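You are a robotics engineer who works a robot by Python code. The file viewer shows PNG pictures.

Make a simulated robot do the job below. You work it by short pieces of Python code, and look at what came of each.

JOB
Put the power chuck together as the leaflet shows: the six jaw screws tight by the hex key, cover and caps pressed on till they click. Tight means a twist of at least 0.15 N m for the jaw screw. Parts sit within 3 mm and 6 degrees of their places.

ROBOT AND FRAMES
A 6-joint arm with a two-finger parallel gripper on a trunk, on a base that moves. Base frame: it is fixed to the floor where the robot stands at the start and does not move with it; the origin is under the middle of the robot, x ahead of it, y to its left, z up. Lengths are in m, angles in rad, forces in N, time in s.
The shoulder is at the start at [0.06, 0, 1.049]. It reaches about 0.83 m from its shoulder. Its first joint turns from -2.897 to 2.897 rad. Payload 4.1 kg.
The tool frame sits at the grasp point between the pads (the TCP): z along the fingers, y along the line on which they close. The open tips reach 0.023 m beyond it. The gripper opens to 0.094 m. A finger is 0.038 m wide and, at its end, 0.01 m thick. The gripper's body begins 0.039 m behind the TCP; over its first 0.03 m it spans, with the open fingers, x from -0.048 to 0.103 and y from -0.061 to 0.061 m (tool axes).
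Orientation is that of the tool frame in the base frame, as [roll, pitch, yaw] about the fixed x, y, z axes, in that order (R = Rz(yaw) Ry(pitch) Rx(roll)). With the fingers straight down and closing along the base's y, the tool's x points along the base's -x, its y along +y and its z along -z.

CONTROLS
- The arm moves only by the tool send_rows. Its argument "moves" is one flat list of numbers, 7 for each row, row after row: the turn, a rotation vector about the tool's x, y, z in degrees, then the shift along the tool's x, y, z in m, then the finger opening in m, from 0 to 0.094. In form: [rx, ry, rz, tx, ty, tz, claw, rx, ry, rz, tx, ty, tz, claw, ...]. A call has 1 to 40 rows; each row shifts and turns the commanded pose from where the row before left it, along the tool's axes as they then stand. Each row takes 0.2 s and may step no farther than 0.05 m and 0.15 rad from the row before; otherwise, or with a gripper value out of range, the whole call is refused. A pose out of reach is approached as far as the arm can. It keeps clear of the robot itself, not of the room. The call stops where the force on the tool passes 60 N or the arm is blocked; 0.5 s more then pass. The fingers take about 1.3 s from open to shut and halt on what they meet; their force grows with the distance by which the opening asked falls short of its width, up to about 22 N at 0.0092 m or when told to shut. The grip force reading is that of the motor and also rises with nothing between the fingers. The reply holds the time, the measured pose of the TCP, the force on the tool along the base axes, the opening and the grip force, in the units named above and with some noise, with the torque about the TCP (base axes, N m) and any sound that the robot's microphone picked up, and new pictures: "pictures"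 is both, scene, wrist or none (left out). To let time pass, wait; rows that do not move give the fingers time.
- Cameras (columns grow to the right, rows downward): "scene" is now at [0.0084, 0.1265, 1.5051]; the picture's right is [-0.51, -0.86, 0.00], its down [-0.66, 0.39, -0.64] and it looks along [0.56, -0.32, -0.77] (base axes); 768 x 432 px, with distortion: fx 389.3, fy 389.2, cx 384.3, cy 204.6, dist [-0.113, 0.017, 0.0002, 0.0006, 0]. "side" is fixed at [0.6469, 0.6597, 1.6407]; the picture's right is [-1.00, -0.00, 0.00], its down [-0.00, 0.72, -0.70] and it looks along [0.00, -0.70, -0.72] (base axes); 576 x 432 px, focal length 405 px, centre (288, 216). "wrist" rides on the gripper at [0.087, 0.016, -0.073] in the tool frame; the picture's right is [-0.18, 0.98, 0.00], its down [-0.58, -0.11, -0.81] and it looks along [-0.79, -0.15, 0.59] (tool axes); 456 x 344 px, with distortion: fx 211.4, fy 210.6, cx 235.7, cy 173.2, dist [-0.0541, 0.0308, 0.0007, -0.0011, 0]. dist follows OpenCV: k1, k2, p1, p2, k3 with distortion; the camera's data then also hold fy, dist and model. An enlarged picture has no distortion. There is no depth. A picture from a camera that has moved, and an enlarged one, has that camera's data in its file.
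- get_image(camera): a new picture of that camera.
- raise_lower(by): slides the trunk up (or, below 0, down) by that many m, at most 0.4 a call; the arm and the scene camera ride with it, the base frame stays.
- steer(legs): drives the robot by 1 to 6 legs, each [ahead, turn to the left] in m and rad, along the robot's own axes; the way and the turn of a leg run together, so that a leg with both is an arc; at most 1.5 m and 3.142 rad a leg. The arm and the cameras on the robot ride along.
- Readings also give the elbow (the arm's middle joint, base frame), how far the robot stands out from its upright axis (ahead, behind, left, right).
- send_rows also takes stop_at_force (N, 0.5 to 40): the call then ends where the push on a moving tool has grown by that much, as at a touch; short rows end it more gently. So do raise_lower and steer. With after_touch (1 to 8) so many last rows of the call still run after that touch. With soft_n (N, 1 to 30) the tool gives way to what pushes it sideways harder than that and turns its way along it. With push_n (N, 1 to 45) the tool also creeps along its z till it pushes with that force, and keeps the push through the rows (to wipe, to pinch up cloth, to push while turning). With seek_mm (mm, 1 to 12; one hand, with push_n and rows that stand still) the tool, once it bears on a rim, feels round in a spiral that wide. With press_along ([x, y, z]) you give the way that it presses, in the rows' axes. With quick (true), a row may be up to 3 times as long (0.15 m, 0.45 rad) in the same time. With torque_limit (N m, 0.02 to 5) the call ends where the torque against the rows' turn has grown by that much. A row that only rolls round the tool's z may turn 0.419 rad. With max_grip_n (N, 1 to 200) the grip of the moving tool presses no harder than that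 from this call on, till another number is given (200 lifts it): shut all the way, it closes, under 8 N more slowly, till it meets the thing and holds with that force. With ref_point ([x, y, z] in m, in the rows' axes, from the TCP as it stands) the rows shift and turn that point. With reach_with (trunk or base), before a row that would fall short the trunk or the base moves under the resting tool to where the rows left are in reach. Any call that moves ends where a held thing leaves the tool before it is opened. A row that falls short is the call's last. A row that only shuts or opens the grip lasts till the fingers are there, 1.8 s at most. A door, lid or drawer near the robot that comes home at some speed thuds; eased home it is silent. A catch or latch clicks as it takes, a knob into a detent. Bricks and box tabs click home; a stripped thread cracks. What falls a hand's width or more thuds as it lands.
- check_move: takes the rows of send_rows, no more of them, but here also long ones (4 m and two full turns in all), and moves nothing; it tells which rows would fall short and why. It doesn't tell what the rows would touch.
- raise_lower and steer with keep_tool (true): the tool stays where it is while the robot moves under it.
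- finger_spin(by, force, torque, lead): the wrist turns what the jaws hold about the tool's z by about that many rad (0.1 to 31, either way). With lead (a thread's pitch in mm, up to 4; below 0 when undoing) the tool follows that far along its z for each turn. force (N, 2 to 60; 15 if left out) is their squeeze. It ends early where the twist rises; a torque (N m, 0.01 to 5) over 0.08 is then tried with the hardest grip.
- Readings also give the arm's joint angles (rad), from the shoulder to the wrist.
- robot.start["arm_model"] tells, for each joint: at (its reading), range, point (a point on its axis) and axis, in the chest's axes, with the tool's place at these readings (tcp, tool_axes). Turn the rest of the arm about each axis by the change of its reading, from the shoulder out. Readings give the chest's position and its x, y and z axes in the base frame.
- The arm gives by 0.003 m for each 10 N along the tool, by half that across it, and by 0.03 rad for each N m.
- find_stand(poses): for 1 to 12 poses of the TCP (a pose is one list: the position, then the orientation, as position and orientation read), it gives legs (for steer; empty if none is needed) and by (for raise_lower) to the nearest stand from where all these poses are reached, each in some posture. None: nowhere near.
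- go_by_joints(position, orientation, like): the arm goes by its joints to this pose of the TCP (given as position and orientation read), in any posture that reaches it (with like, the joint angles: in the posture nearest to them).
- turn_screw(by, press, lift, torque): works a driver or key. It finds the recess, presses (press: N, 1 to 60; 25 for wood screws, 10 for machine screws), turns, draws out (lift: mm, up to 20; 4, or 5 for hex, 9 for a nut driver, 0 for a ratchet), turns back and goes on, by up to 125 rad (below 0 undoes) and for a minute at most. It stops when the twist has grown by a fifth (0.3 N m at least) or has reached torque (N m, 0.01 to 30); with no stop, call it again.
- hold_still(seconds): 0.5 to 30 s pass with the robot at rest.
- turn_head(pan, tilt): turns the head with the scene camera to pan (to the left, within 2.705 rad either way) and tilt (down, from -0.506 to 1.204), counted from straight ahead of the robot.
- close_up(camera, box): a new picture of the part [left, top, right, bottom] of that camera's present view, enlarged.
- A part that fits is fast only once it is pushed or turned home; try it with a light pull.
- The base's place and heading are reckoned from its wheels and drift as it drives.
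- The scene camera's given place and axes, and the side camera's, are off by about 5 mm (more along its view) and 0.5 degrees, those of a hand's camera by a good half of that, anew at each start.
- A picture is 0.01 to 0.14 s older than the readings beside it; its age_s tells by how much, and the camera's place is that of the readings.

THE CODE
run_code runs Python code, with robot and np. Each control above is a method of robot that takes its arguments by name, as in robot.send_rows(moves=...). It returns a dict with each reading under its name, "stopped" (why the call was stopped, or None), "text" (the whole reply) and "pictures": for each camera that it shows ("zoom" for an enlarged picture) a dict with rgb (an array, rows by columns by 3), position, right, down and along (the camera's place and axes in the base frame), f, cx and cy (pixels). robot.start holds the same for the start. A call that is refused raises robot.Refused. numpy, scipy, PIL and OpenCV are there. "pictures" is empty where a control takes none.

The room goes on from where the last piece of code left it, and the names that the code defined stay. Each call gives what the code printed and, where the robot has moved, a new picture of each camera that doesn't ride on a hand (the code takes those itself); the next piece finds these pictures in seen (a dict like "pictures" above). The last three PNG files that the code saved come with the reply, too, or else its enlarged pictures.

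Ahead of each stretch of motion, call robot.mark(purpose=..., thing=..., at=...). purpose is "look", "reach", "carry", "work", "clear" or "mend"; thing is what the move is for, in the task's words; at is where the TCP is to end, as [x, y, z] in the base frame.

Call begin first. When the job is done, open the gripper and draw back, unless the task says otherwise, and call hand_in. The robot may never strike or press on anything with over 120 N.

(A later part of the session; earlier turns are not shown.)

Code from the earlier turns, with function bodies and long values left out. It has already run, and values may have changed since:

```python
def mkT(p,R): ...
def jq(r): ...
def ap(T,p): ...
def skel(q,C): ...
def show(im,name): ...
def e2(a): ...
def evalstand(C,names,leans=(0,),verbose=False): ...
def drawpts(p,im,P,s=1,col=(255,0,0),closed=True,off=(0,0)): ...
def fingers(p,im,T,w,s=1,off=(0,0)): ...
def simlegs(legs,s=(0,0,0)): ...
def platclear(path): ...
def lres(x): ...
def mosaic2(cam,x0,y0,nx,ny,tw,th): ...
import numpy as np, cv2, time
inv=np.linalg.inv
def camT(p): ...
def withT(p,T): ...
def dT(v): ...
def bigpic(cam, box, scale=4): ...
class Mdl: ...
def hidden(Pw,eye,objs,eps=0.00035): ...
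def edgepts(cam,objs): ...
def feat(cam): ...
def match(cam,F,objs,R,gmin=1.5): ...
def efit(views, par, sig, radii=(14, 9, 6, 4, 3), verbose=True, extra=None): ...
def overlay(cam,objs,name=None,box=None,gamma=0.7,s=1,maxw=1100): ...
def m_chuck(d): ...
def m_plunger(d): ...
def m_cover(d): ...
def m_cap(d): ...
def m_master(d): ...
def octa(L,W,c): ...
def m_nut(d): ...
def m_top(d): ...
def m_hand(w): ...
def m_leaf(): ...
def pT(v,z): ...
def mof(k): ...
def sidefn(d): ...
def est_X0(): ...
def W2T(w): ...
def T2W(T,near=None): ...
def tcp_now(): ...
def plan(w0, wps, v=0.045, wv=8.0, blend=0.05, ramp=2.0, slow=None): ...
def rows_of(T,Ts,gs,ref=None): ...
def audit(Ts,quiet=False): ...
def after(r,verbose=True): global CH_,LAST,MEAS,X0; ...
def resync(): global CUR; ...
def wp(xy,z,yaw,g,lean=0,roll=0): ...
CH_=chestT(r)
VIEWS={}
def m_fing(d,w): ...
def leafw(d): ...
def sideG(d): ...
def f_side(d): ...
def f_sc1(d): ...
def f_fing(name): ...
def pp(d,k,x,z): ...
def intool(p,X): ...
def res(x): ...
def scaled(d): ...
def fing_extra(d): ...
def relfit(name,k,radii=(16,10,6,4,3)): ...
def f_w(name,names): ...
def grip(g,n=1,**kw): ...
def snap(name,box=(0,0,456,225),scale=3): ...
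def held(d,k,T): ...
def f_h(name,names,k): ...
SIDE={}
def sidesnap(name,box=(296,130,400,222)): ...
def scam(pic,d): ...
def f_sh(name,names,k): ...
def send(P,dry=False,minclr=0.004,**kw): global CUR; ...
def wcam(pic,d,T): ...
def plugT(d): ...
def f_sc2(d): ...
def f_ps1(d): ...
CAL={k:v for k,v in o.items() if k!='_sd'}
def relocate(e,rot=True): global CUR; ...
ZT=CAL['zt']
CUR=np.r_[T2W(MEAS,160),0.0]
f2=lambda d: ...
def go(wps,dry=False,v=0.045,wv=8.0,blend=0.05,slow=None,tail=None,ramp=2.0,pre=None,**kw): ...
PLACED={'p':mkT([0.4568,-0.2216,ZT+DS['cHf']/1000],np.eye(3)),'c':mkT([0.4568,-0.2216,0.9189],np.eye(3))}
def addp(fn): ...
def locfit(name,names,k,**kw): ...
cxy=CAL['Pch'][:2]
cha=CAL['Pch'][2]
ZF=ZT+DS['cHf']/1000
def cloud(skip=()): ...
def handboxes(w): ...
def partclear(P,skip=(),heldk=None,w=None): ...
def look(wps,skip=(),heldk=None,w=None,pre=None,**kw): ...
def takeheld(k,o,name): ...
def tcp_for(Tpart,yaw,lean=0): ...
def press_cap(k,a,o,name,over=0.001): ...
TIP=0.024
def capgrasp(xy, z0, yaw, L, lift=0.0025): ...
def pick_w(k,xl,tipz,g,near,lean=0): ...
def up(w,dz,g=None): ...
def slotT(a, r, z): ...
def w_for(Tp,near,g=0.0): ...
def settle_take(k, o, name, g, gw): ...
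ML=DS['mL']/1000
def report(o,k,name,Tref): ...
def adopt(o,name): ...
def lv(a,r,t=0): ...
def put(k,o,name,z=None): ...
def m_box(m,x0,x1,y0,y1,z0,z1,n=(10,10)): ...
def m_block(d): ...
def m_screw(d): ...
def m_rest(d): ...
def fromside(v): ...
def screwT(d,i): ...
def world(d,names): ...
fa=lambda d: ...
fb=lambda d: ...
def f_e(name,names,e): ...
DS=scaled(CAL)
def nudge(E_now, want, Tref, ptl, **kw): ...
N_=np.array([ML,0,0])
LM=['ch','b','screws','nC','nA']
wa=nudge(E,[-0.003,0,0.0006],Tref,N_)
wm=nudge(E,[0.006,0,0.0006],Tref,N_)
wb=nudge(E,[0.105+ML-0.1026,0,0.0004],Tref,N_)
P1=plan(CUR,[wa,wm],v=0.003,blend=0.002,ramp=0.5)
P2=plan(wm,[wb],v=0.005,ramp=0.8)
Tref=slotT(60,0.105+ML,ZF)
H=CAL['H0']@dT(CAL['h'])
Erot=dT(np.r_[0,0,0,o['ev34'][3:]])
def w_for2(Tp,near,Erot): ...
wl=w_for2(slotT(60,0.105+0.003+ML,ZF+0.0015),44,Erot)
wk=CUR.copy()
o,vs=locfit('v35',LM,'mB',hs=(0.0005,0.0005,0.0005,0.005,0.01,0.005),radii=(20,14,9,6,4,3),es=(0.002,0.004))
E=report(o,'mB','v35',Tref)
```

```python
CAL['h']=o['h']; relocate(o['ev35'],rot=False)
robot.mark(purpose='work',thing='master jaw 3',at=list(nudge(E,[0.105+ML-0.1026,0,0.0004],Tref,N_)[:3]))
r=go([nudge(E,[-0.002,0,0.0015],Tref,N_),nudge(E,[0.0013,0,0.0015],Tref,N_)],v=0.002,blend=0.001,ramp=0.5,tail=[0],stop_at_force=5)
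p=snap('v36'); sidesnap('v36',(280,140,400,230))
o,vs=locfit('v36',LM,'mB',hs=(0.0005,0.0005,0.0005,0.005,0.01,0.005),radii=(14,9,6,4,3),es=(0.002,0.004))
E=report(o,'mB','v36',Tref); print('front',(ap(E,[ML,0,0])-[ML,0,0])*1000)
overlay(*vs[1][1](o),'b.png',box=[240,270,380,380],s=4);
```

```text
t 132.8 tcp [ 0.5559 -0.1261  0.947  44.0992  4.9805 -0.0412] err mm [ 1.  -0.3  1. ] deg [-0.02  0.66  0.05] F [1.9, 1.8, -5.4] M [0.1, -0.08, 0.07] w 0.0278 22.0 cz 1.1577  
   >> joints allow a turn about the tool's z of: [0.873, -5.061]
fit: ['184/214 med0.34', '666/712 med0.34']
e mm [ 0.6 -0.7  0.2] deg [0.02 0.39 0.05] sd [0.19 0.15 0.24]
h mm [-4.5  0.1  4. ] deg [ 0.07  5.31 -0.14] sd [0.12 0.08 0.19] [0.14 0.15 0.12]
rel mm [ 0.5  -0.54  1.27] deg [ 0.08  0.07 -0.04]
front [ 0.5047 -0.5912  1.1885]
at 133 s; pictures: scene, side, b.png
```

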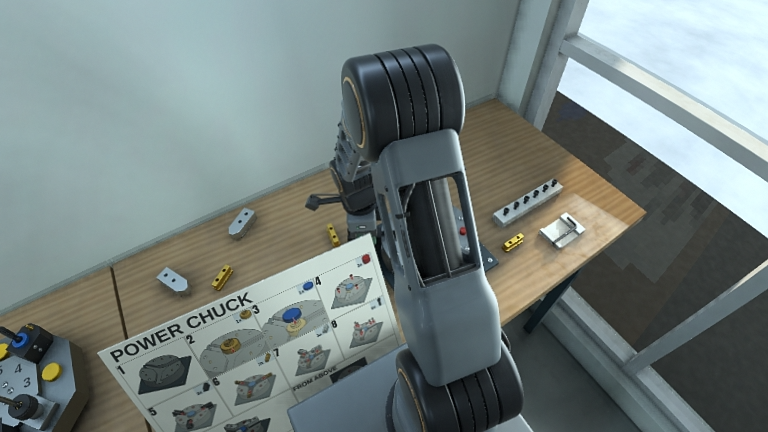

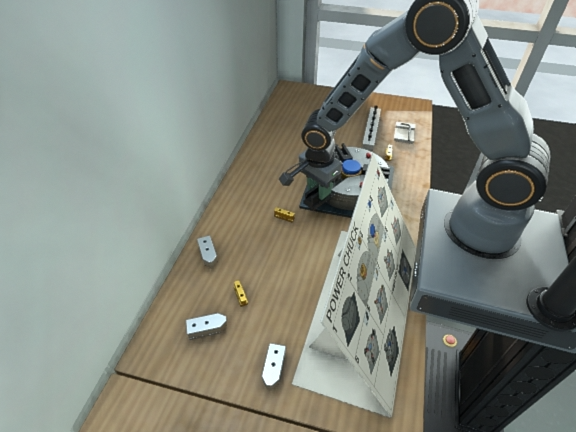

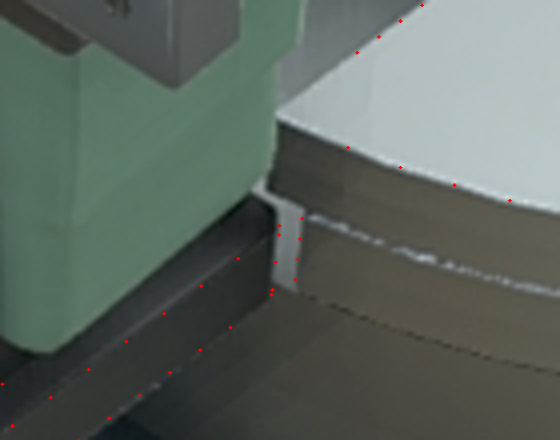

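```python
CAL['h']=o['h']; relocate([0,o['ev36'][1],o['ev36'][2],0,0,0],rot=False)
E2=E.copy(); E2[0,3]+=0.0006
r=go([nudge(E2,[0.0011,0,0.0001],Tref,N_),nudge(E2,[0.007,0,0.0001],Tref,N_)],v=0.0015,blend=0.0003,ramp=0.5,tail=[0],stop_at_force=4)
p=snap('v37'); sidesnap('v37',(280,140,400,230))
o,vs=locfit('v37',LM,'mB',hs=(0.0005,0.0005,0.0005,0.005,0.02,0.005),radii=(14,9,6,4,3),es=(0.002,0.004))
E=report(o,'mB','v37',Tref); print('front',(ap(E,[ML,0,0])-[ML,0,0])*1000)
overlay(*vs[1][1](o),'b.png',box=[240,270,380,380],s=4);
```

```text
t 133.8 tcp [ 0.5549 -0.1268  0.9465 44.0528  5.1564 -0.0989] err mm [ 0.4 -0.9  1.8] deg [-0.07  0.48  0.1 ] F [-0.2, 0.0, -6.1] M [0.04, 0.02, 0.01] w 0.0278 21.4 cz 1.1577 STOP: stopped in row 3: the force on the tool changed by as much as was asked; the commanded pose now lies on the row's line, as far along as the tool got
   >> joints allow a turn about the tool's z of: [0.873, -5.061] | stopped in row 3: the force on the tool changed by as much as was asked; the commanded pose now lies on the row's line, as far along as the tool got
   CUR [ 0.5546 -0.1259  0.9447 44.1519  5.6362 -0.021   0.    ]
fit: ['192/216 med0.34', '670/712 med0.34']
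e mm [ 0.1 -0.1 -0.8] deg [0.07 0.27 0.14] sd [0.18 0.15 0.23]
h mm [-4.5  0.1  4. ] deg [ 0.1   5.31 -0.13] sd [0.12 0.08 0.19] [0.14 0.15 0.12]
rel mm [ 1.28 -0.01  0.92] deg [ 0.07 -0.06 -0.12]
front [ 1.28   -0.1684  0.9942]
at 134 s; pictures: scene, side, b.png
```

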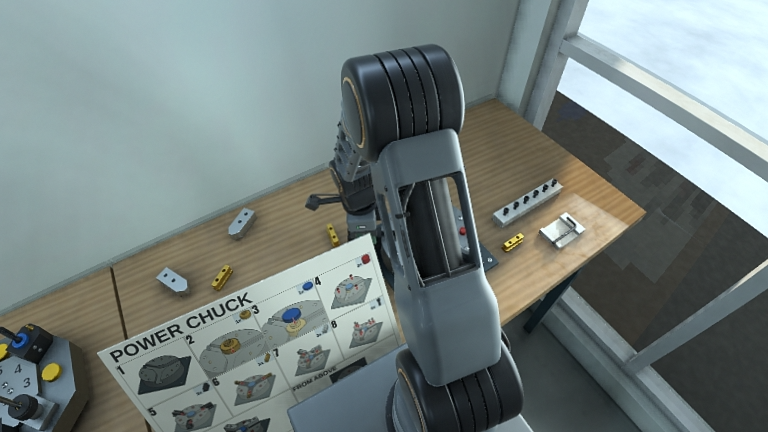

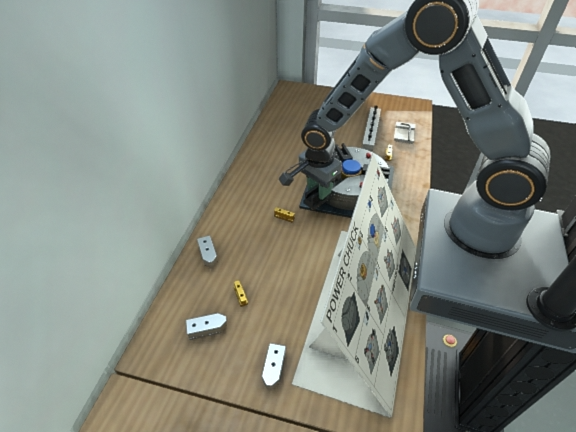

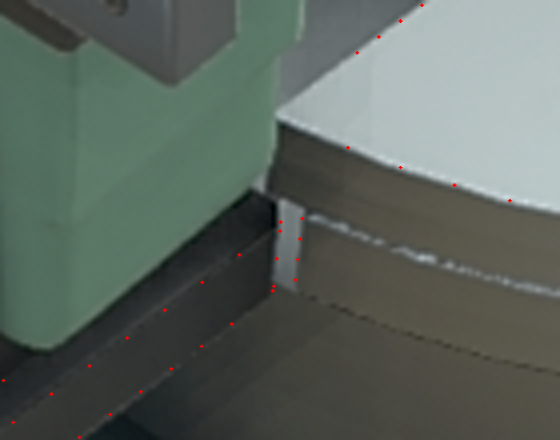

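```python
CAL['h']=o['h']; relocate(o['ev37'],rot=False)
r=go([nudge(E,[0.0015,0,0.0000],Tref,N_),nudge(E,[0.013,0,0.0000],Tref,N_)],v=0.002,blend=0.0003,ramp=0.5,stop_at_force=7)
p=snap('v38'); sidesnap('v38',(280,140,400,230))
o,vs=locfit('v38',LM,'mB',hs=(0.0005,0.0005,0.0005,0.005,0.02,0.005),radii=(14,9,6,4,3),es=(0.002,0.004))
E=report(o,'mB','v38',Tref); print('front',(ap(E,[ML,0,0])-[ML,0,0])*1000)
overlay(*vs[1][1](o),'b.png',box=[240,270,380,380],s=4);
```

```text
t 134.9 tcp [ 0.5546 -0.127   0.9469 44.0799  5.3816 -0.097 ] err mm [1.6 0.6 2.4] deg [-0.07  0.25  0.07] F [-0.3, -0.3, -2.4] M [-0.1, 0.06, -0.02] w 0.0278 21.8 cz 1.1577 STOP: stopped in row 3: the force on the tool changed by as much as was asked; the commanded pose now lies on the row's line, as far along as the tool got
   >> joints allow a turn about the tool's z of: [0.873, -5.061] | stopped in row 3: the force on the tool changed by as much as was asked; the commanded pose now lies on the row's line, as far along as the tool got
   CUR [ 0.5529 -0.1276  0.9444 44.1519  5.6362 -0.021   0.    ]
fit: ['186/216 med0.36', '668/712 med0.33']
e mm [ 1.7  0.2 -0.6] deg [0.05 0.17 0.13] sd [0.18 0.15 0.23]
h mm [-4.4  0.1  3.9] deg [ 0.13  5.22 -0.13] sd [0.12 0.08 0.19] [0.14 0.15 0.12]
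rel mm [2.12 0.36 0.17] deg [ 0.12 -0.25 -0.1 ]
front [2.1193 0.2242 0.4801]
at 135 s; pictures: scene, side, b.png
```

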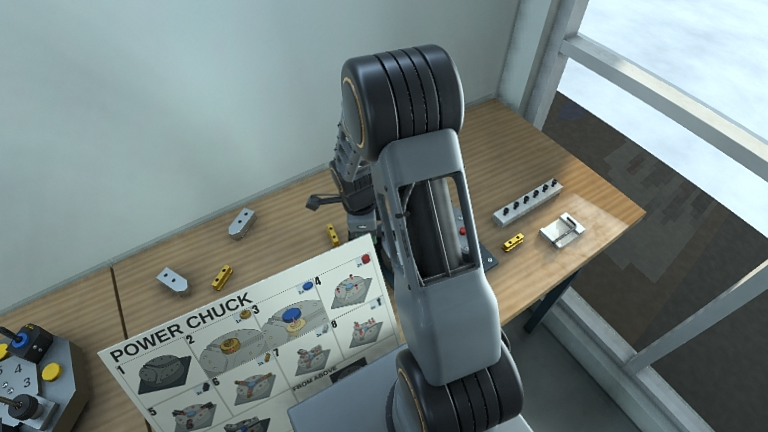

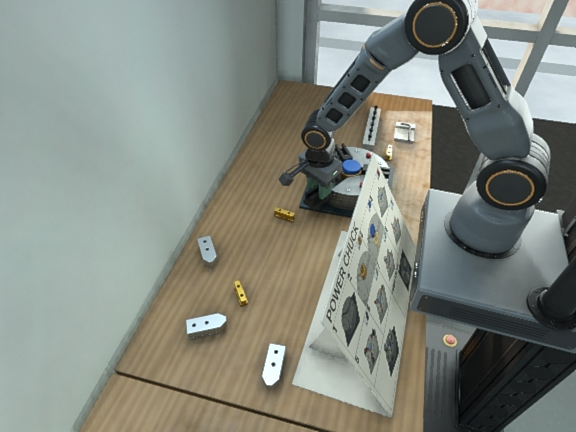

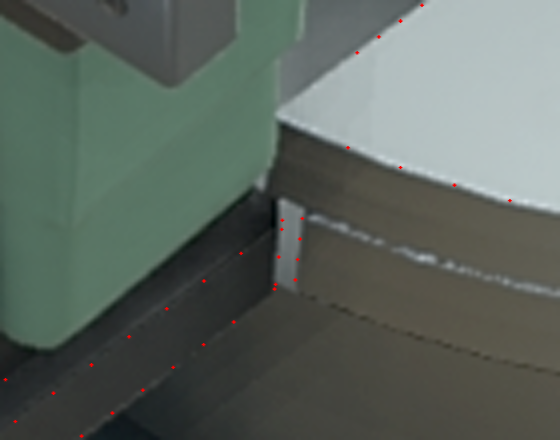

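```python
CAL['h']=o['h']; relocate([o['ev38'][0],o['ev38'][1],0,0,0,0],rot=False)
r=go([nudge(E,[0.003,0,0.0011],Tref,N_),nudge(E,[0.014,0,0.0011],Tref,N_)],v=0.002,blend=0.0003,ramp=0.5,stop_at_force=9)
p=snap('v39'); sidesnap('v39',(280,140,400,230))
o,vs=locfit('v39',LM,'mB',hs=(0.0005,0.0005,0.0005,0.005,0.02,0.005),radii=(14,9,6,4,3),es=(0.002,0.004))
E=report(o,'mB','v39',Tref); print('front',(ap(E,[ML,0,0])-[ML,0,0])*1000)
overlay(*vs[1][1](o),'b.png',box=[240,270,380,380],s=4);
```

```text
t 136.6 tcp [ 0.5462 -0.1351  0.9463 44.0979  5.1637  0.0049] err mm [ 0.6 -0.5  1.5] deg [0.03 0.47 0.05] F [-0.6, 0.5, -5.8] M [0.0, 0.05, 0.01] w 0.0278 21.8 cz 1.1577  
   >> joints allow a turn about the tool's z of: [0.873, -4.887]
fit: ['203/229 med0.40', '622/666 med0.33']
e mm [ 1.2 -0.1 -0.5] deg [-0.09  0.32  0.17] sd [0.16 0.15 0.2 ]
h mm [-4.4  0.1  3.8] deg [ 0.15  5.19 -0.15] sd [0.12 0.08 0.19] [0.14 0.15 0.12]
rel mm [12.78  0.21  0.63] deg [ 0.28 -0.13 -0.15]
front [12.7811  0.0208  0.7845]
at 137 s; pictures: scene, side, b.png
```

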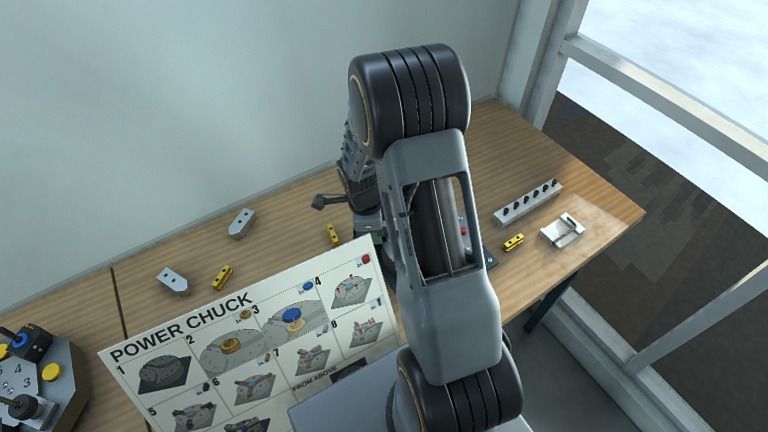

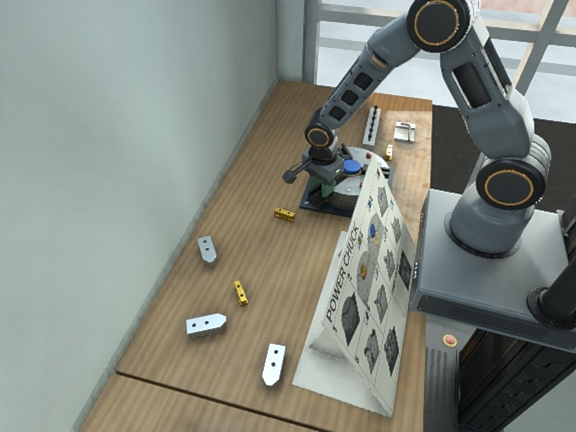

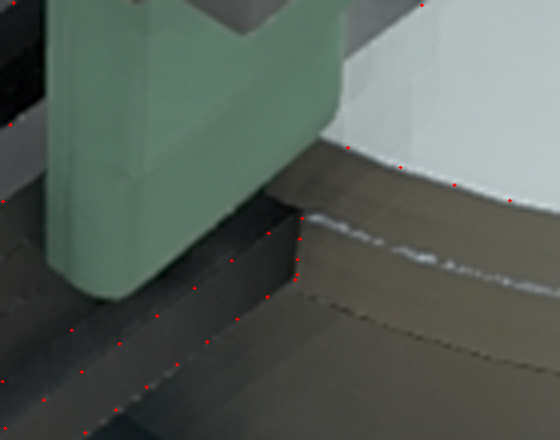

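```python
CAL['h']=o['h']; relocate(o['ev39'],rot=False)
r=go([nudge(E,[0.105+ML-0.1026,0,0.0009],Tref,N_)],v=0.005,ramp=1.5,tail=[0],stop_at_force=14)
p=snap('v40'); sidesnap('v40',(280,140,400,230))
o,vs=locfit('v40',LM,'mB',hs=(0.0005,0.0005,0.0005,0.005,0.02,0.005),radii=(14,9,6,4,3),es=(0.002,0.004))
E=report(o,'mB','v40',slotT(60,0.1026,ZF))
overlay(*vs[0][1](o),'a.png',maxw=800);
```

```text
rows 15 leaf clr 0.074 joint margin [2.5  1.49 0.44 2.65 1.48 0.99] max dq 0.01
t 139.8 tcp [ 0.5021 -0.1769  0.9462 44.0459  5.3442 -0.0341] err mm [0.6 0.1 0.9] deg [-0.    0.29  0.11] F [2.3, 2.3, -3.9] M [0.01, -0.04, 0.0] w 0.0278 22.2 cz 1.1577  
   >> joints allow a turn about the tool's z of: [1.047, -4.887]
fit: ['287/340 med0.47', '549/599 med0.36']
e mm [-0.4  0.1  0.4] deg [-0.02  0.38  0.25] sd [0.07 0.06 0.07]
h mm [-4.4  0.1  3.7] deg [ 0.23  5.19 -0.16] sd [0.11 0.11 0.16] [0.19 0.14 0.14]
rel mm [0.35 0.31 0.33] deg [ 0.3  -0.07 -0.25]
at 140 s; pictures: scene, side, a.png
```

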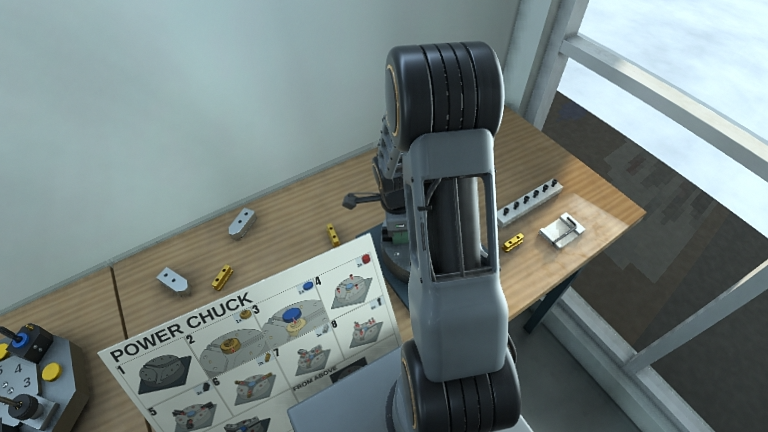

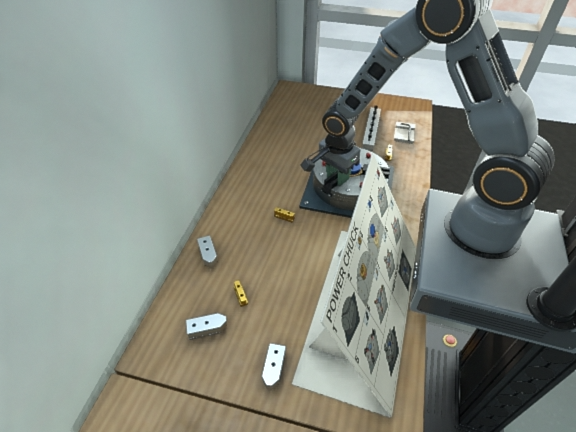

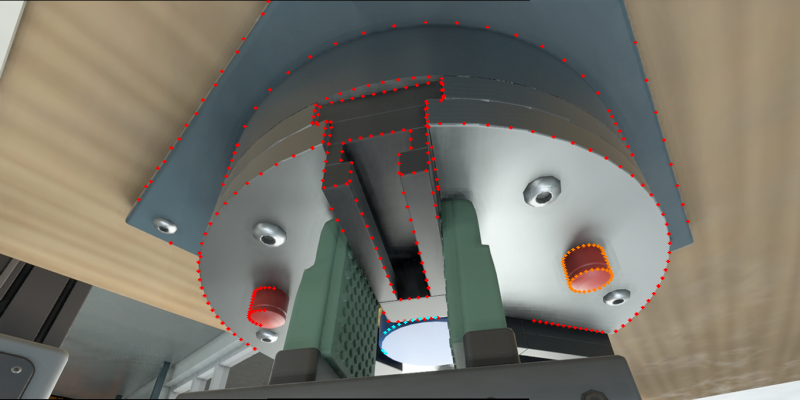

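```python
put('mB',o,'v40',ZF)
relocate(o['ev40']+[0,0,-0.001,0,0,0],rot=False)
NL=DS['nL']/1000
def orient_nut(k,yaw):
    # make the nut's +x point away from the tool's x
    v=CAL['P'+k].copy()
    if np.cos(v[2]-np.radians(yaw))>0: v[2]+=np.pi
    CAL['P'+k]=v
orient_nut('nB',110)
g=pick_w('nB',-NL/2+0.001,0.0092,0.028,110); print(g)
robot.mark(purpose='clear',thing='master jaw 3',at=[*CUR[:2],0.985])
r=grip(0.038)
wps=[wp(CUR[:2],0.985,CUR[3],0.038,4),wp([0.66,-0.03],0.975,80,0.028),up(g,0.05),g]
P=look(wps,skip=('nB','mB'),blend=[0.018,0.08,0.03])
robot.mark(purpose='reach',thing='T-nut 1',at=g[:3])
r=go(wps,blend=[0.018,0.08,0.03],minclr=0.02,slow=(0.012,0.012))
p=snap('v41'); o,vs=locfit('v41',['nB','nA','tA','tC'],None,radii=(24,14,9,6,4,3),es=(0.002,0.004))
overlay(*vs[0][1](o),'a.png',maxw=900);
print(ap(inv(W2T(CUR)@dT(o['ev41'])),[*CAL['PnB'][:2],ZT]))
```

```text
[np.float64(0.739151682523971), np.float64(0.16563030387286107), np.float64(0.8815823483109599), np.float64(110.43137141181609), 0, 0, 0.028]
t 140.7 tcp [ 0.5021 -0.1788  0.9464 44.5286  5.2989 -0.0967] err mm [ 0.7 -1.4  0.5] deg [-0.11  0.34 -0.37] F [0.2, -0.5, 0.1] M [0.01, 0.02, 0.03] w 0.0382 0.0 cz 1.1577  
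   >> mean force: [0.89, 0.97, -0.88] | joints allow a turn about the tool's z of: [1.047, -4.887]
rows 14 leaf clr 0.069 joint margin [2.37 1.05 0.44 2.68 1.25 1.16] max dq 0.10
parts ((0.0148, 'ch', 4, 0), 0.139)
rows 15 leaf clr 0.070 joint margin [2.37 1.05 0.44 2.68 1.25 1.16] max dq 0.11
t 144.0 tcp [  0.7377   0.1662   0.8844 110.5117  -0.0376  -0.2577] err mm [-1.5  0.5  2.8] deg [-0.26  0.04 -0.08] F [0.1, -0.1, -0.4] M [-0.01, 0.02, 0.0] w 0.028 0.1 cz 1.1577  
   >> joints allow a turn about the tool's z of: [1.571, -4.363]
fit: ['161/181 med0.33']
e mm [ 0.  -1.  -0.5] deg [-0.14  0.13  0.19] sd [0.09 0.06 0.1 ]
[-0.0268  0.001   0.0337]
at 144 s; pictures: scene, side, a.png
```

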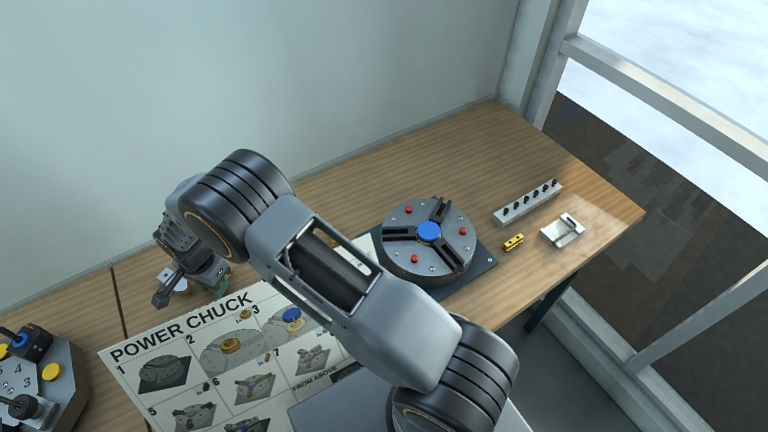

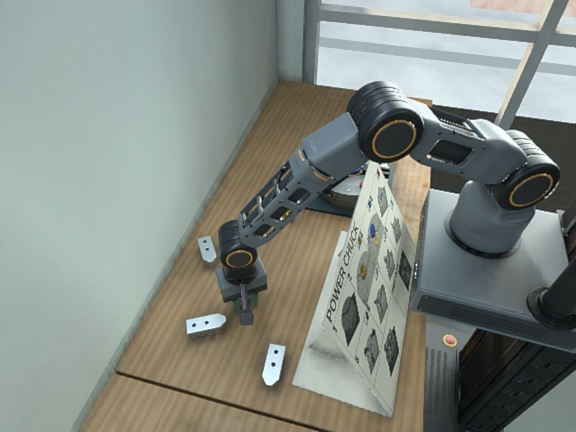

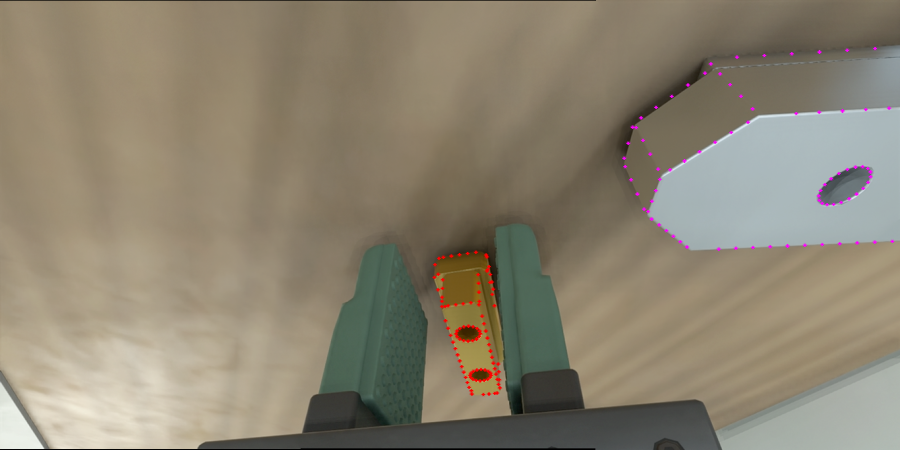

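```python
o41=o
def survey(keys,sg=(0.001,0.0005,0.0002,1e-6,1e-6,0.005),scbox=(372,185,500,300),pics=('scene','side'),name='a.png',extra=[]):
    vs=[]
    if 'scene' in pics:
        SC=bigpic('scene',list(scbox),6); vs.append((SC,addp(lambda d:(withT(SC,camT(SC)@dT(d['dc2'])),world(d,['ch'])+[leafw(d)]))))
    if 'side' in pics:
        PS=bigpic('side',[300,135,400,215],6); vs.append((PS,addp(lambda d:(scam(PS,d),world(d,['ch'])+[leafw(d)]))))
    par=dict(CAL); par.setdefault('dc2',CAL['dc'].copy()); s={'dc2':[0.002]*3+[0.003]*3}
    for k in keys: par['q'+k]=np.zeros(6); s['q'+k]=list(sg[k] if isinstance(sg,dict) else sg)
    o=efit(vs+extra,par,s,radii=(10,6,4,3,3))
    ims=[overlay(*f(o),maxw=800) for _,f in vs]
    for k in keys:
        PLACED[k]=PLACED[k]@dT(o['q'+k]); CAL['q'+k]=np.zeros(6); X=PLACED[k][:3,3]
        print(k,'dq',(o['q'+k][:3]*1000).round(2),np.degrees(o['q'+k][3:]).round(2),'r %.1f'%(np.linalg.norm(X[:2]-cxy)*1000),'z %.1f'%((X[2]-ZF)*1000))
    for im,n in zip(ims,(name,'b.png')): show(im,n)
    return o
sgm=(0.001,0.0005,0.0002,1e-6,1e-6,0.005); sgp=(0.001,0.001,1e-6,1e-6,1e-6,1e-6)
o=survey(['mA','mB','mC','p','c'],dict(mA=sgm,mB=sgm,mC=sgm,p=sgp,c=sgp),pics=('scene',))
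print(PLACED['p'][:2,3]-cxy,PLACED['c'][:2,3]-cxy)
```

```text
fit: ['802/846 med0.31']
mA dq [ 0.17 -0.29  0.04] [-0.    0.    0.04] r 103.1 z 0.0
mB dq [ 0.3  -0.29 -0.03] [ 0.   -0.    0.11] r 102.0 z -0.0
mC dq [-0.09 -0.27  0.02] [0.   0.   0.11] r 102.1 z 0.0
p dq [-0.31  0.   -0.  ] [-0. -0. -0.] r 0.8 z -0.0
c dq [-0.36  0.05 -0.  ] [-0.  0. -0.] r 0.8 z 24.5
[ 0.0008 -0.0003] [ 0.0008 -0.0002]
at 144 s; pictures: a.png
```

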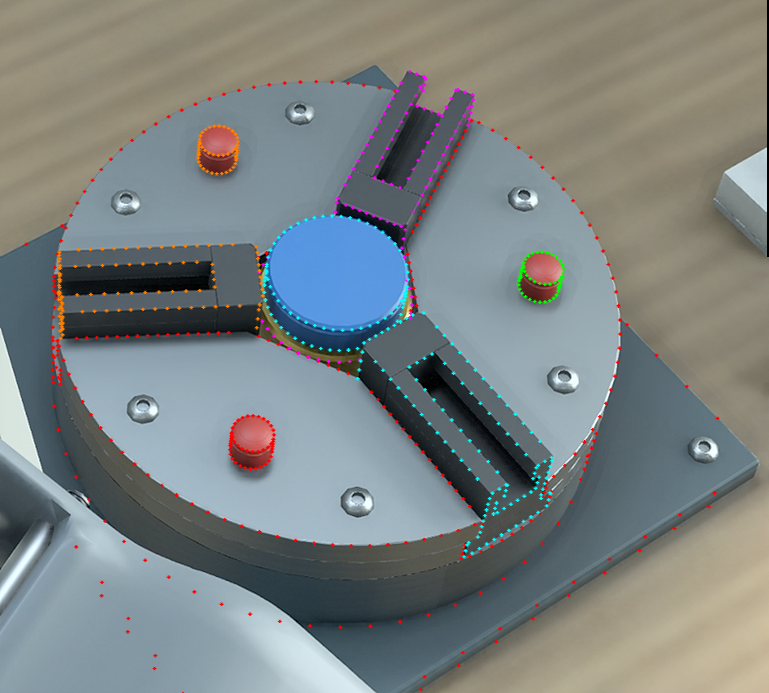

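```python
def tr(x=0,y=0,z=0): return mkT([x,y,z],np.eye(3))
HS=DS['mhs']/1000; NF=np.array([NL/2,0,0])
def nut_ref(m): return PLACED[m]@tr(-NL/2,0,HS)
w=settle_take('nB',o41,'v41',g,0.02); Tref=nut_ref('mB')
hv=w_for(Tref@tr(-0.003,0,0.0008),44); hv0=w_for(Tref@tr(-0.03,0,0.0008),44); print(hv)
wps=[up(w,0.06,0),wp([0.66,-0.01],0.96,70,0),hv0,hv]
P=np.vstack([w,np.r_[w[:6],0],plan(np.r_[w[:6],0],wps,v=0.035,blend=[0.035,0.06,0.012],slow=(0.008,0.008))])
c=audit([W2T(x) for x in P]); pc_=partclear(P[3:],heldk='nB',w=0.012); print(pc_)
assert pc_[0][0]>0.002
robot.mark(purpose='carry',thing='T-nut 1',at=list(w_for(Tref@tr(0.033,0,0.0005),44)[:3]))
r=send(P,minclr=0.02)
p=snap('v42'); sidesnap('v42',(280,140,400,230))
LM=['ch','b','screws','nC','nA']
def nutfit(name,k,first=False):
    o,vs=locfit(name,LM,k,hs=(0.001,0.0005,0.001,0.01,0.03,0.01),radii=(24,14,9,6,4,3) if first else (14,9,6,4,3),es=(0.002,0.004))
    E=report(o,k,name,Tref); print('front',((ap(E,NF)-NF)*1000).round(2)); return o,vs,E
o,vs,E=nutfit('v42','nB',True)
overlay(*vs[0][1](o),'a.png',maxw=900); overlay(*vs[1][1](o),'b.png',box=[60,160,420,440],s=2.5);
```

```text
[ 0.5705 -0.1107  0.9494 43.8654  0.     -0.      0.    ]
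rows 17 leaf clr 0.078 joint margin [2.37 1.05 0.51 2.86 1.24 1.06] max dq 0.09
((0.003, 'mB', 6, 13), 0.139)
rows 17 leaf clr 0.078 joint margin [2.37 1.05 0.51 2.86 1.24 1.06] max dq 0.09
t 148.3 tcp [ 0.5716 -0.1129  0.949  44.0407 -0.5686  0.2766] err mm [ 1.1 -2.2 -0.4] deg [ 0.28  0.57 -0.18] F [0.2, 0.1, -0.9] M [-0.01, -0.03, -0.02] w 0.012 22.3 cz 1.1577  
   >> joints allow a turn about the tool's z of: [1.047, -4.887]
fit: ['88/106 med0.37', '677/712 med0.34']
e mm [0.2 1.  2.2] deg [ 0.03  0.29 -0.04] sd [0.22 0.19 0.35]
h mm [ 0.1 -0.1  0.7] deg [0.02 0.31 0.01] sd [0.46 0.2  0.4 ] [0.51 0.59 0.47]
rel mm [-3.26  0.93 -0.75] deg [-0.02  0.6   0.04]
front [-3.26  0.95 -1.04]
at 148 s; pictures: scene, side, a.png, b.png
```

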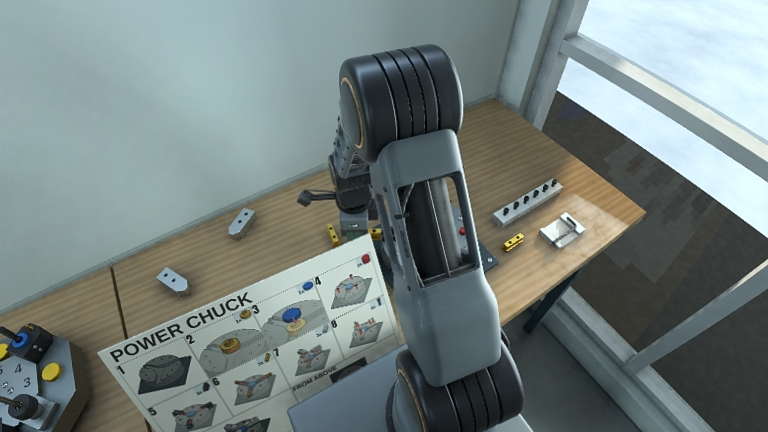

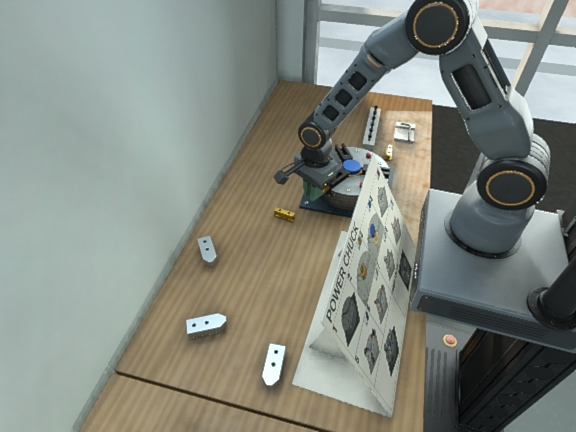

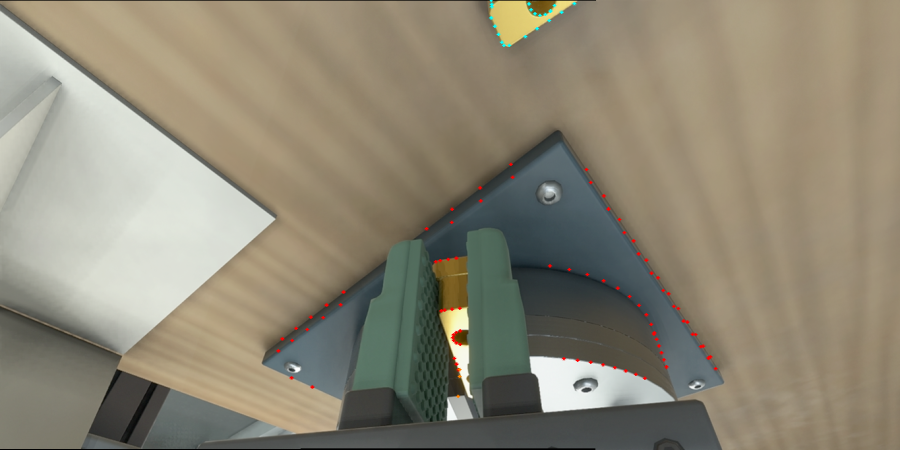

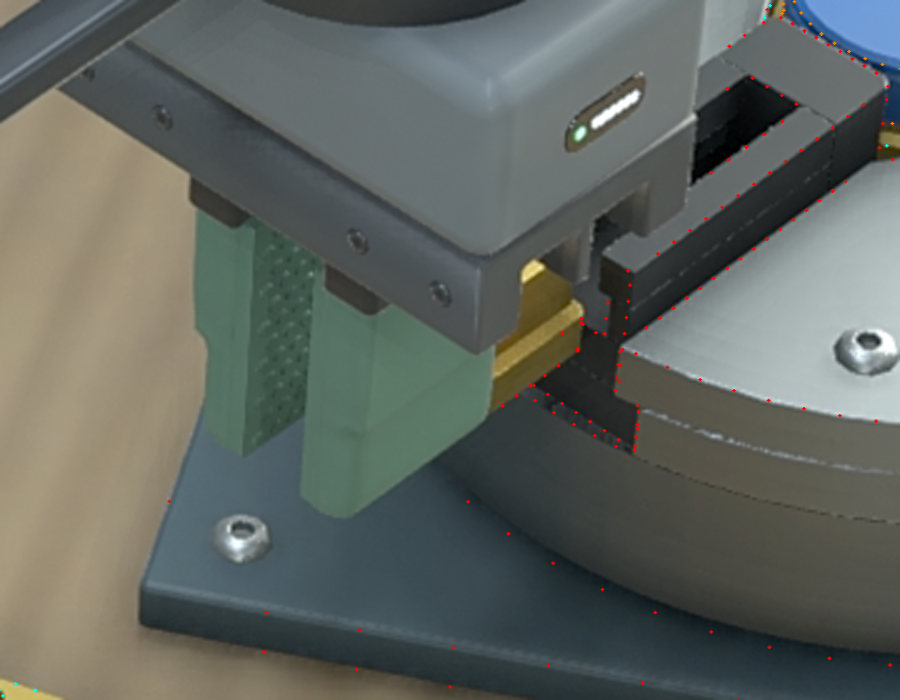

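```python
def m_hand(w):
    m=Mdl(); h=w*500
    for sg in (1,-1):
        m.box(-19.8,19.8,*sorted([sg*(h-0.3),sg*(h+10.8)]),-30,24); m.box(-20.3,20.3,*sorted([sg*(h-0.3),sg*(h+15.5)]),-40,9)
    m.box(-27,27,-46,46,-110,-38.5); m.box(-48,-20,-14,14,-85,-45); return m
SCN={}
def scenesnap(name,box):
    p=bigpic('scene',list(box),6); SCN[name]=(p,W2T(CUR),LAST['gripper_width']); return p
def m_arm():
    s=skel(jq(LAST),CH_); out=[]
    for a,b,rr in (('sh','el',52),('el','fa',52),('fa','wr',40),('wr','fl',48)):
        d=s[b]-s[a]; L=np.linalg.norm(d); z=d/L; x=np.cross(z,[0.3,0.4,0.5]); x/=np.linalg.norm(x); m=Mdl(); m.can((0,0),rr,-30,L*1000+30,0); out.append((m,mkT(s[a],np.stack([x,np.cross(z,x),z],1))))
    return out
CAL['dc2']=CAL['dc'].copy()
def f_ch(name,names,k):
    pic,T0,w=SCN[name]; arm=m_arm()
    def fn(d):
        T=T0@dT(d.get('e'+name,np.zeros(6))); return withT(pic,camT(pic)@dT(d['dc2'])),world(d,names)+([held(d,k,T)] if k else [])+[(m_hand(w),T),leafw(d)]+arm
    return fn
def locfit(name,names,k,hs=(0.001,0.001,0.001,0.01,0.01,1e-6),es=(0.0015,0.003),radii=(14,9,6,4,3),side=True,add=None,more={}):
    add=add or addp
    par=dict(CAL); par['e'+name]=np.zeros(6); sg={'e'+name:[es[0]]*3+[es[1]]*3}; sg.update(more)
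    for m_ in more:
        if m_[0]=='q': par[m_]=np.zeros(6)
    if k: sg['h']=list(hs)
    vs=[(VIEWS[name][0],add(f_h(name,names,k) if k else f_w(name,names)))]
    if side and name in SIDE: vs.append((SIDE[name][0],add(f_sh(name,names,k))))
    if name in SCN: vs.append((SCN[name][0],add(f_ch(name,names,k)))); sg['dc2']=[0.0015]*3+[0.002]*3
    o=efit(vs,par,sg,radii=radii); e=o['e'+name]
    print('e mm',(e[:3]*1000).round(1),'deg',np.degrees(e[3:]).round(2),'sd',(o['_sd']['e'+name][:3]*1000).round(2),end=' ')
    if k: print('h mm',(o['h'][:3]*1000).round(1),'deg',np.degrees(o['h'][3:]).round(2),'sd',(o['_sd']['h'][:3]*1000).round(2))
    else: print()
    return o,vs
scenesnap('v42',(320,200,448,272))
o,vs,E=nutfit('v42','nB',True)
overlay(*vs[2][1](o),'a.png',box=[0,50,450,350],s=2); overlay(*vs[1][1](o),'b.png',box=[220,230,360,350],s=5);
```

```text
fit: ['114/135 med0.42', '690/727 med0.34', '123/128 med0.32']
e mm [0.1 1.2 2. ] deg [ 0.14  0.41 -0.03] sd [0.19 0.16 0.27] h mm [ 0.4 -0.1  0.7] deg [-0.06  0.07 -0.01] sd [0.38 0.17 0.27]
rel mm [-2.92  1.02 -0.73] deg [-0.2   0.48  0.02]
front [-2.92  1.03 -0.96]
at 148 s; pictures: a.png, b.png
```

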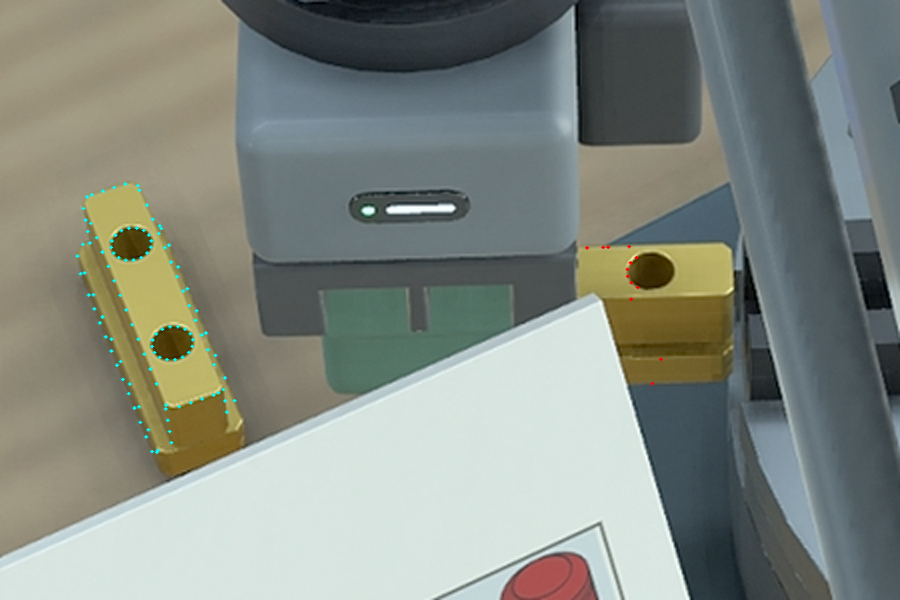

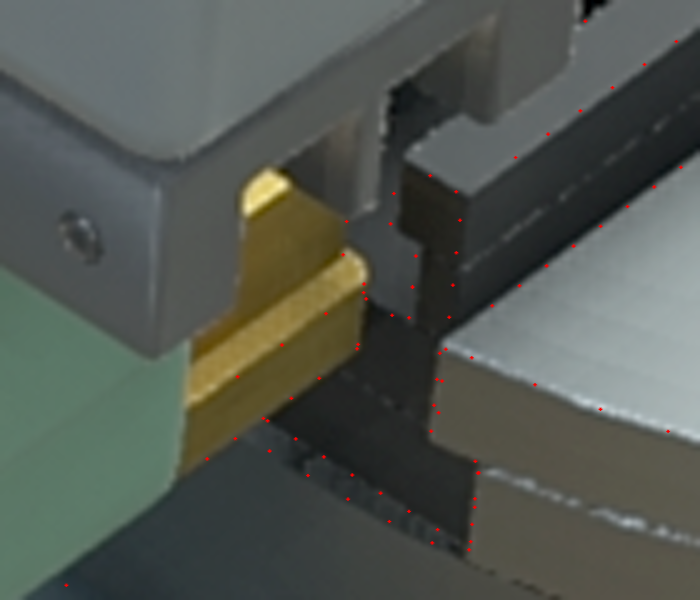

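```python
def step_to(o,name,E,pt,want,**kw):
    CAL['h']=o['h']; relocate(o['e'+name],rot=False)
    return go([nudge(E,w_,Tref,pt) for w_ in want],**kw)
robot.mark(purpose='work',thing='T-nut 1',at=list(w_for(Tref@tr(0.033,0,0.0005),44)[:3]))
r=step_to(o,'v42',E,NF,[[-0.001,0,0.0009]],v=0.002,ramp=0.5)
p=snap('v43'); sidesnap('v43',(280,140,400,230)); scenesnap('v43',(320,200,448,272))
o,vs,E=nutfit('v43','nB')
overlay(*vs[1][1](o),'b.png',box=[220,230,360,350],s=4);
```

```text
t 149.0 tcp [ 0.5693 -0.1123  0.9503 44.0022 -0.5242  0.1686] err mm [ 0.1 -0.2  1. ] deg [ 0.17  0.52 -0.14] F [-0.1, 0.3, -0.6] M [0.02, -0.04, 0.0] w 0.012 21.9 cz 1.1577  
   >> joints allow a turn about the tool's z of: [1.047, -4.887]
fit: ['113/136 med0.47', '685/721 med0.34', '121/126 med0.30']
e mm [-0.  -0.2  0.2] deg [ 0.19  0.42 -0.02] sd [0.21 0.17 0.29] h mm [ 0.2 -0.1  0.8] deg [-0.16  0.13 -0.04] sd [0.37 0.17 0.28]
rel mm [-1.1  -0.26  1.01] deg [-0.35  0.56 -0.02]
front [-1.1  -0.27  0.75]
at 149 s; pictures: scene, side, b.png
```

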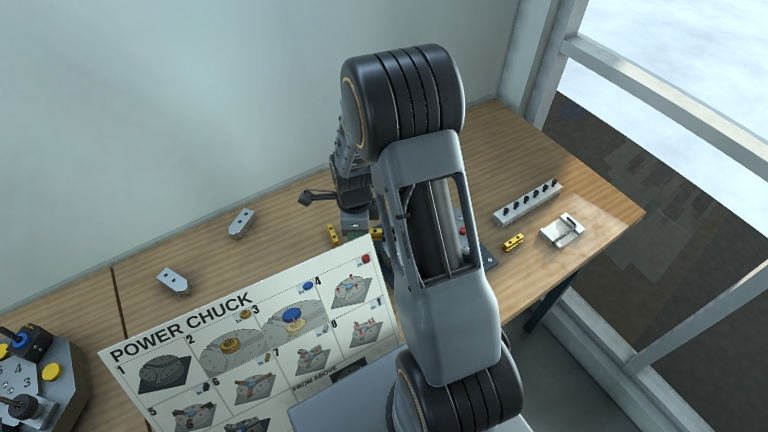

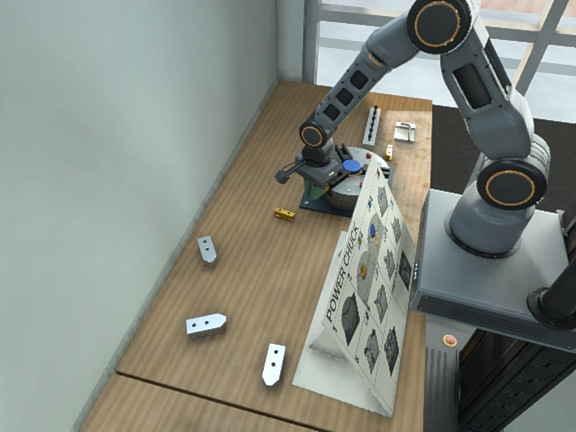

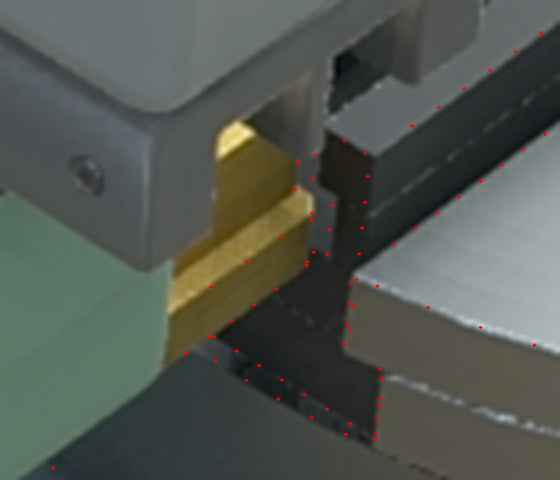

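```python
CAL['h']=o['h']; relocate(o['ev43'],rot=False)
wa=nudge(E,[0.004,-0.0001,0.0009],Tref,NF); wb=nudge(E,[0.033,0,0.0007],Tref,NF)
P=np.vstack([plan(CUR,[wa],v=0.0017,ramp=0.5),plan(wa,[wb],v=0.005,ramp=0.8)])
r=send(P,stop_at_force=6)
p=snap('v44'); sidesnap('v44',(280,140,400,230))
o,vs,E=nutfit('v44','nB',True)
overlay(*vs[0][1](o),'a.png',maxw=700);overlay(*vs[1][1](o),'b.png',box=[200,180,400,350],s=3);
```

```text
rows 11 leaf clr 0.076 joint margin [2.61 1.49 0.47 2.86 1.49 1.12] max dq 0.01
t 151.6 tcp [ 0.5451 -0.1352  0.9506 43.9991 -0.2147  0.2644] err mm [0.4 0.6 1.6] deg [ 0.26  0.21 -0.13] F [0.2, 1.5, -2.4] M [0.04, -0.09, 0.0] w 0.012 22.3 cz 1.1577  
   >> joints allow a turn about the tool's z of: [1.222, -4.712]
fit: ['191/213 med0.39', '553/592 med0.30']
e mm [ 0.5 -0.4 -0.6] deg [ 0.12  0.08 -0.04] sd [0.16 0.17 0.19] h mm [-0.1 -0.1  0.6] deg [-0.19  0.77 -0.08] sd [0.56 0.25 0.63]
rel mm [32.3  -0.3   1.59] deg [-0.31  0.85 -0.04]
front [32.3  -0.31  1.18]
at 152 s; pictures: scene, side, a.png, b.png
```

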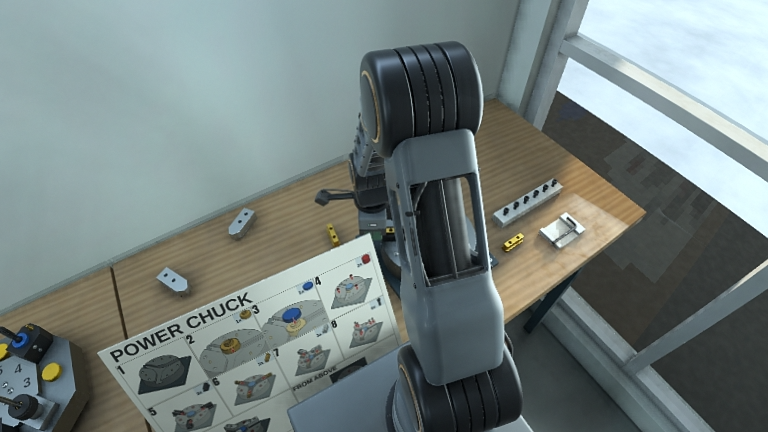

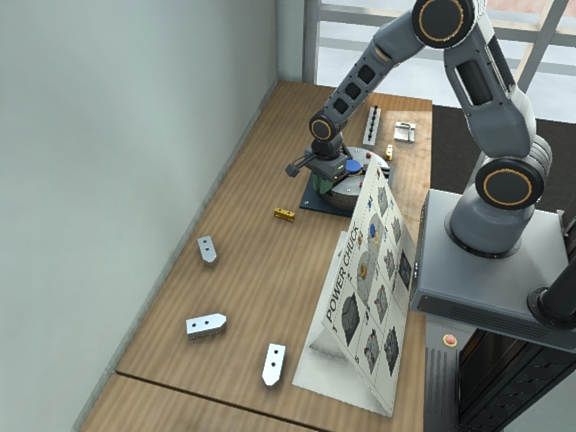

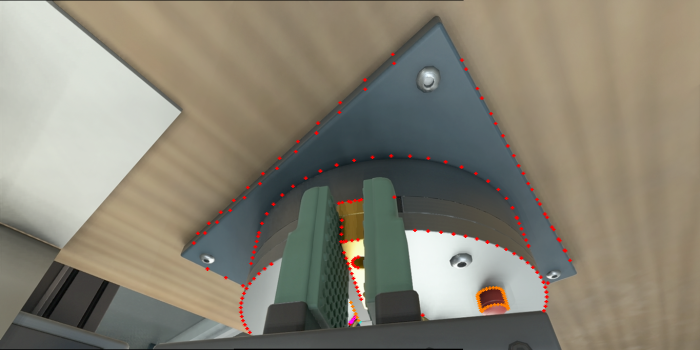

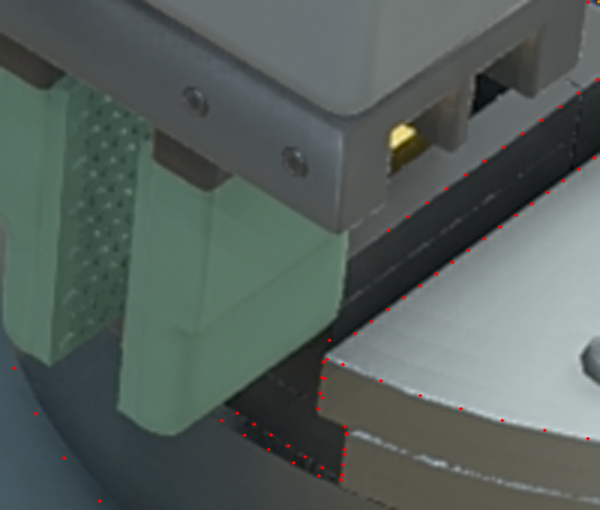

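```python
def push_nut(k,m,o,name):
    global CUR
    relocate(o['e'+name],rot=False); Tm=PLACED[m]; xt=ap(inv(Tm),CUR[:3])
    def at(x,g,dz=0): 
        w=CUR.copy(); w[:3]=ap(Tm,[x,0,xt[2]+dz]); w[6]=g; return w
    back=xt[0]-0.0245
    w0=CUR.copy(); w0[6]=0.018
    P=np.vstack([w0,plan(w0,[at(back,0.018,-0.001)],v=0.015,ramp=1),at(back,0.0,-0.001)])
    robot.mark(purpose='work',thing='T-nut',at=list(at(-0.0195,0)[:3]))
    r=send(P)
    w1=CUR.copy(); w1[:3]=ap(Tm,[-0.0183,0,xt[2]-0.001])
    r=go([w1],v=0.005,ramp=1,tail=[0],stop_at_force=10)
    PLACED[k]=Tm@tr(NL/2,0,HS)
push_nut('nB','mB',o,'v44')
p=snap('v45'); sidesnap('v45',(280,140,400,230))
o,vs=locfit('v45',LM,None,more=dict(qnB=[0.002,0.0003,0.0002,1e-6,1e-6,0.005]),es=(0.002,0.004)); print(o['qnB'],ap(inv(PLACED['mB']),(W2T(CUR)@dT(o['ev45']))[:3,3]))
overlay(*vs[1][1](o),'b.png',box=[200,130,450,350],s=3);
```

```text
t 154.1 tcp [ 0.5625 -0.1194  0.9496 43.9883 -0.1257  0.1965] err mm [-0.  -1.1  0.9] deg [ 0.2   0.13 -0.12] F [0.5, 0.0, -0.6] M [-0.03, -0.01, 0.0] w 0.0 17.0 cz 1.1577  
   >> joints allow a turn about the tool's z of: [1.047, -4.887]
rows 8 leaf clr 0.075 joint margin [2.6  1.5  0.47 2.86 1.5  1.14] max dq 0.01
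t 155.9 tcp [ 0.5441 -0.1385  0.9504 44.0779 -0.2697  0.2118] err mm [ 1.9 -0.6  1.7] deg [ 0.21  0.27 -0.21] F [2.8, 2.4, -0.9] M [0.04, -0.05, 0.0] w 0.0 17.4 cz 1.1577  
   >> joints allow a turn about the tool's z of: [1.222, -4.712]
fit: ['222/255 med0.48', '551/605 med0.33']
e mm [ 1.  -0.1  0.3] deg [ 0.15  0.08 -0.1 ] sd [0.13 0.11 0.15] 
[ 0.0014  0.      0.     -0.      0.     -0.0001] [-0.0193 -0.0001  0.054 ]
at 156 s; pictures: scene, side, b.png
```

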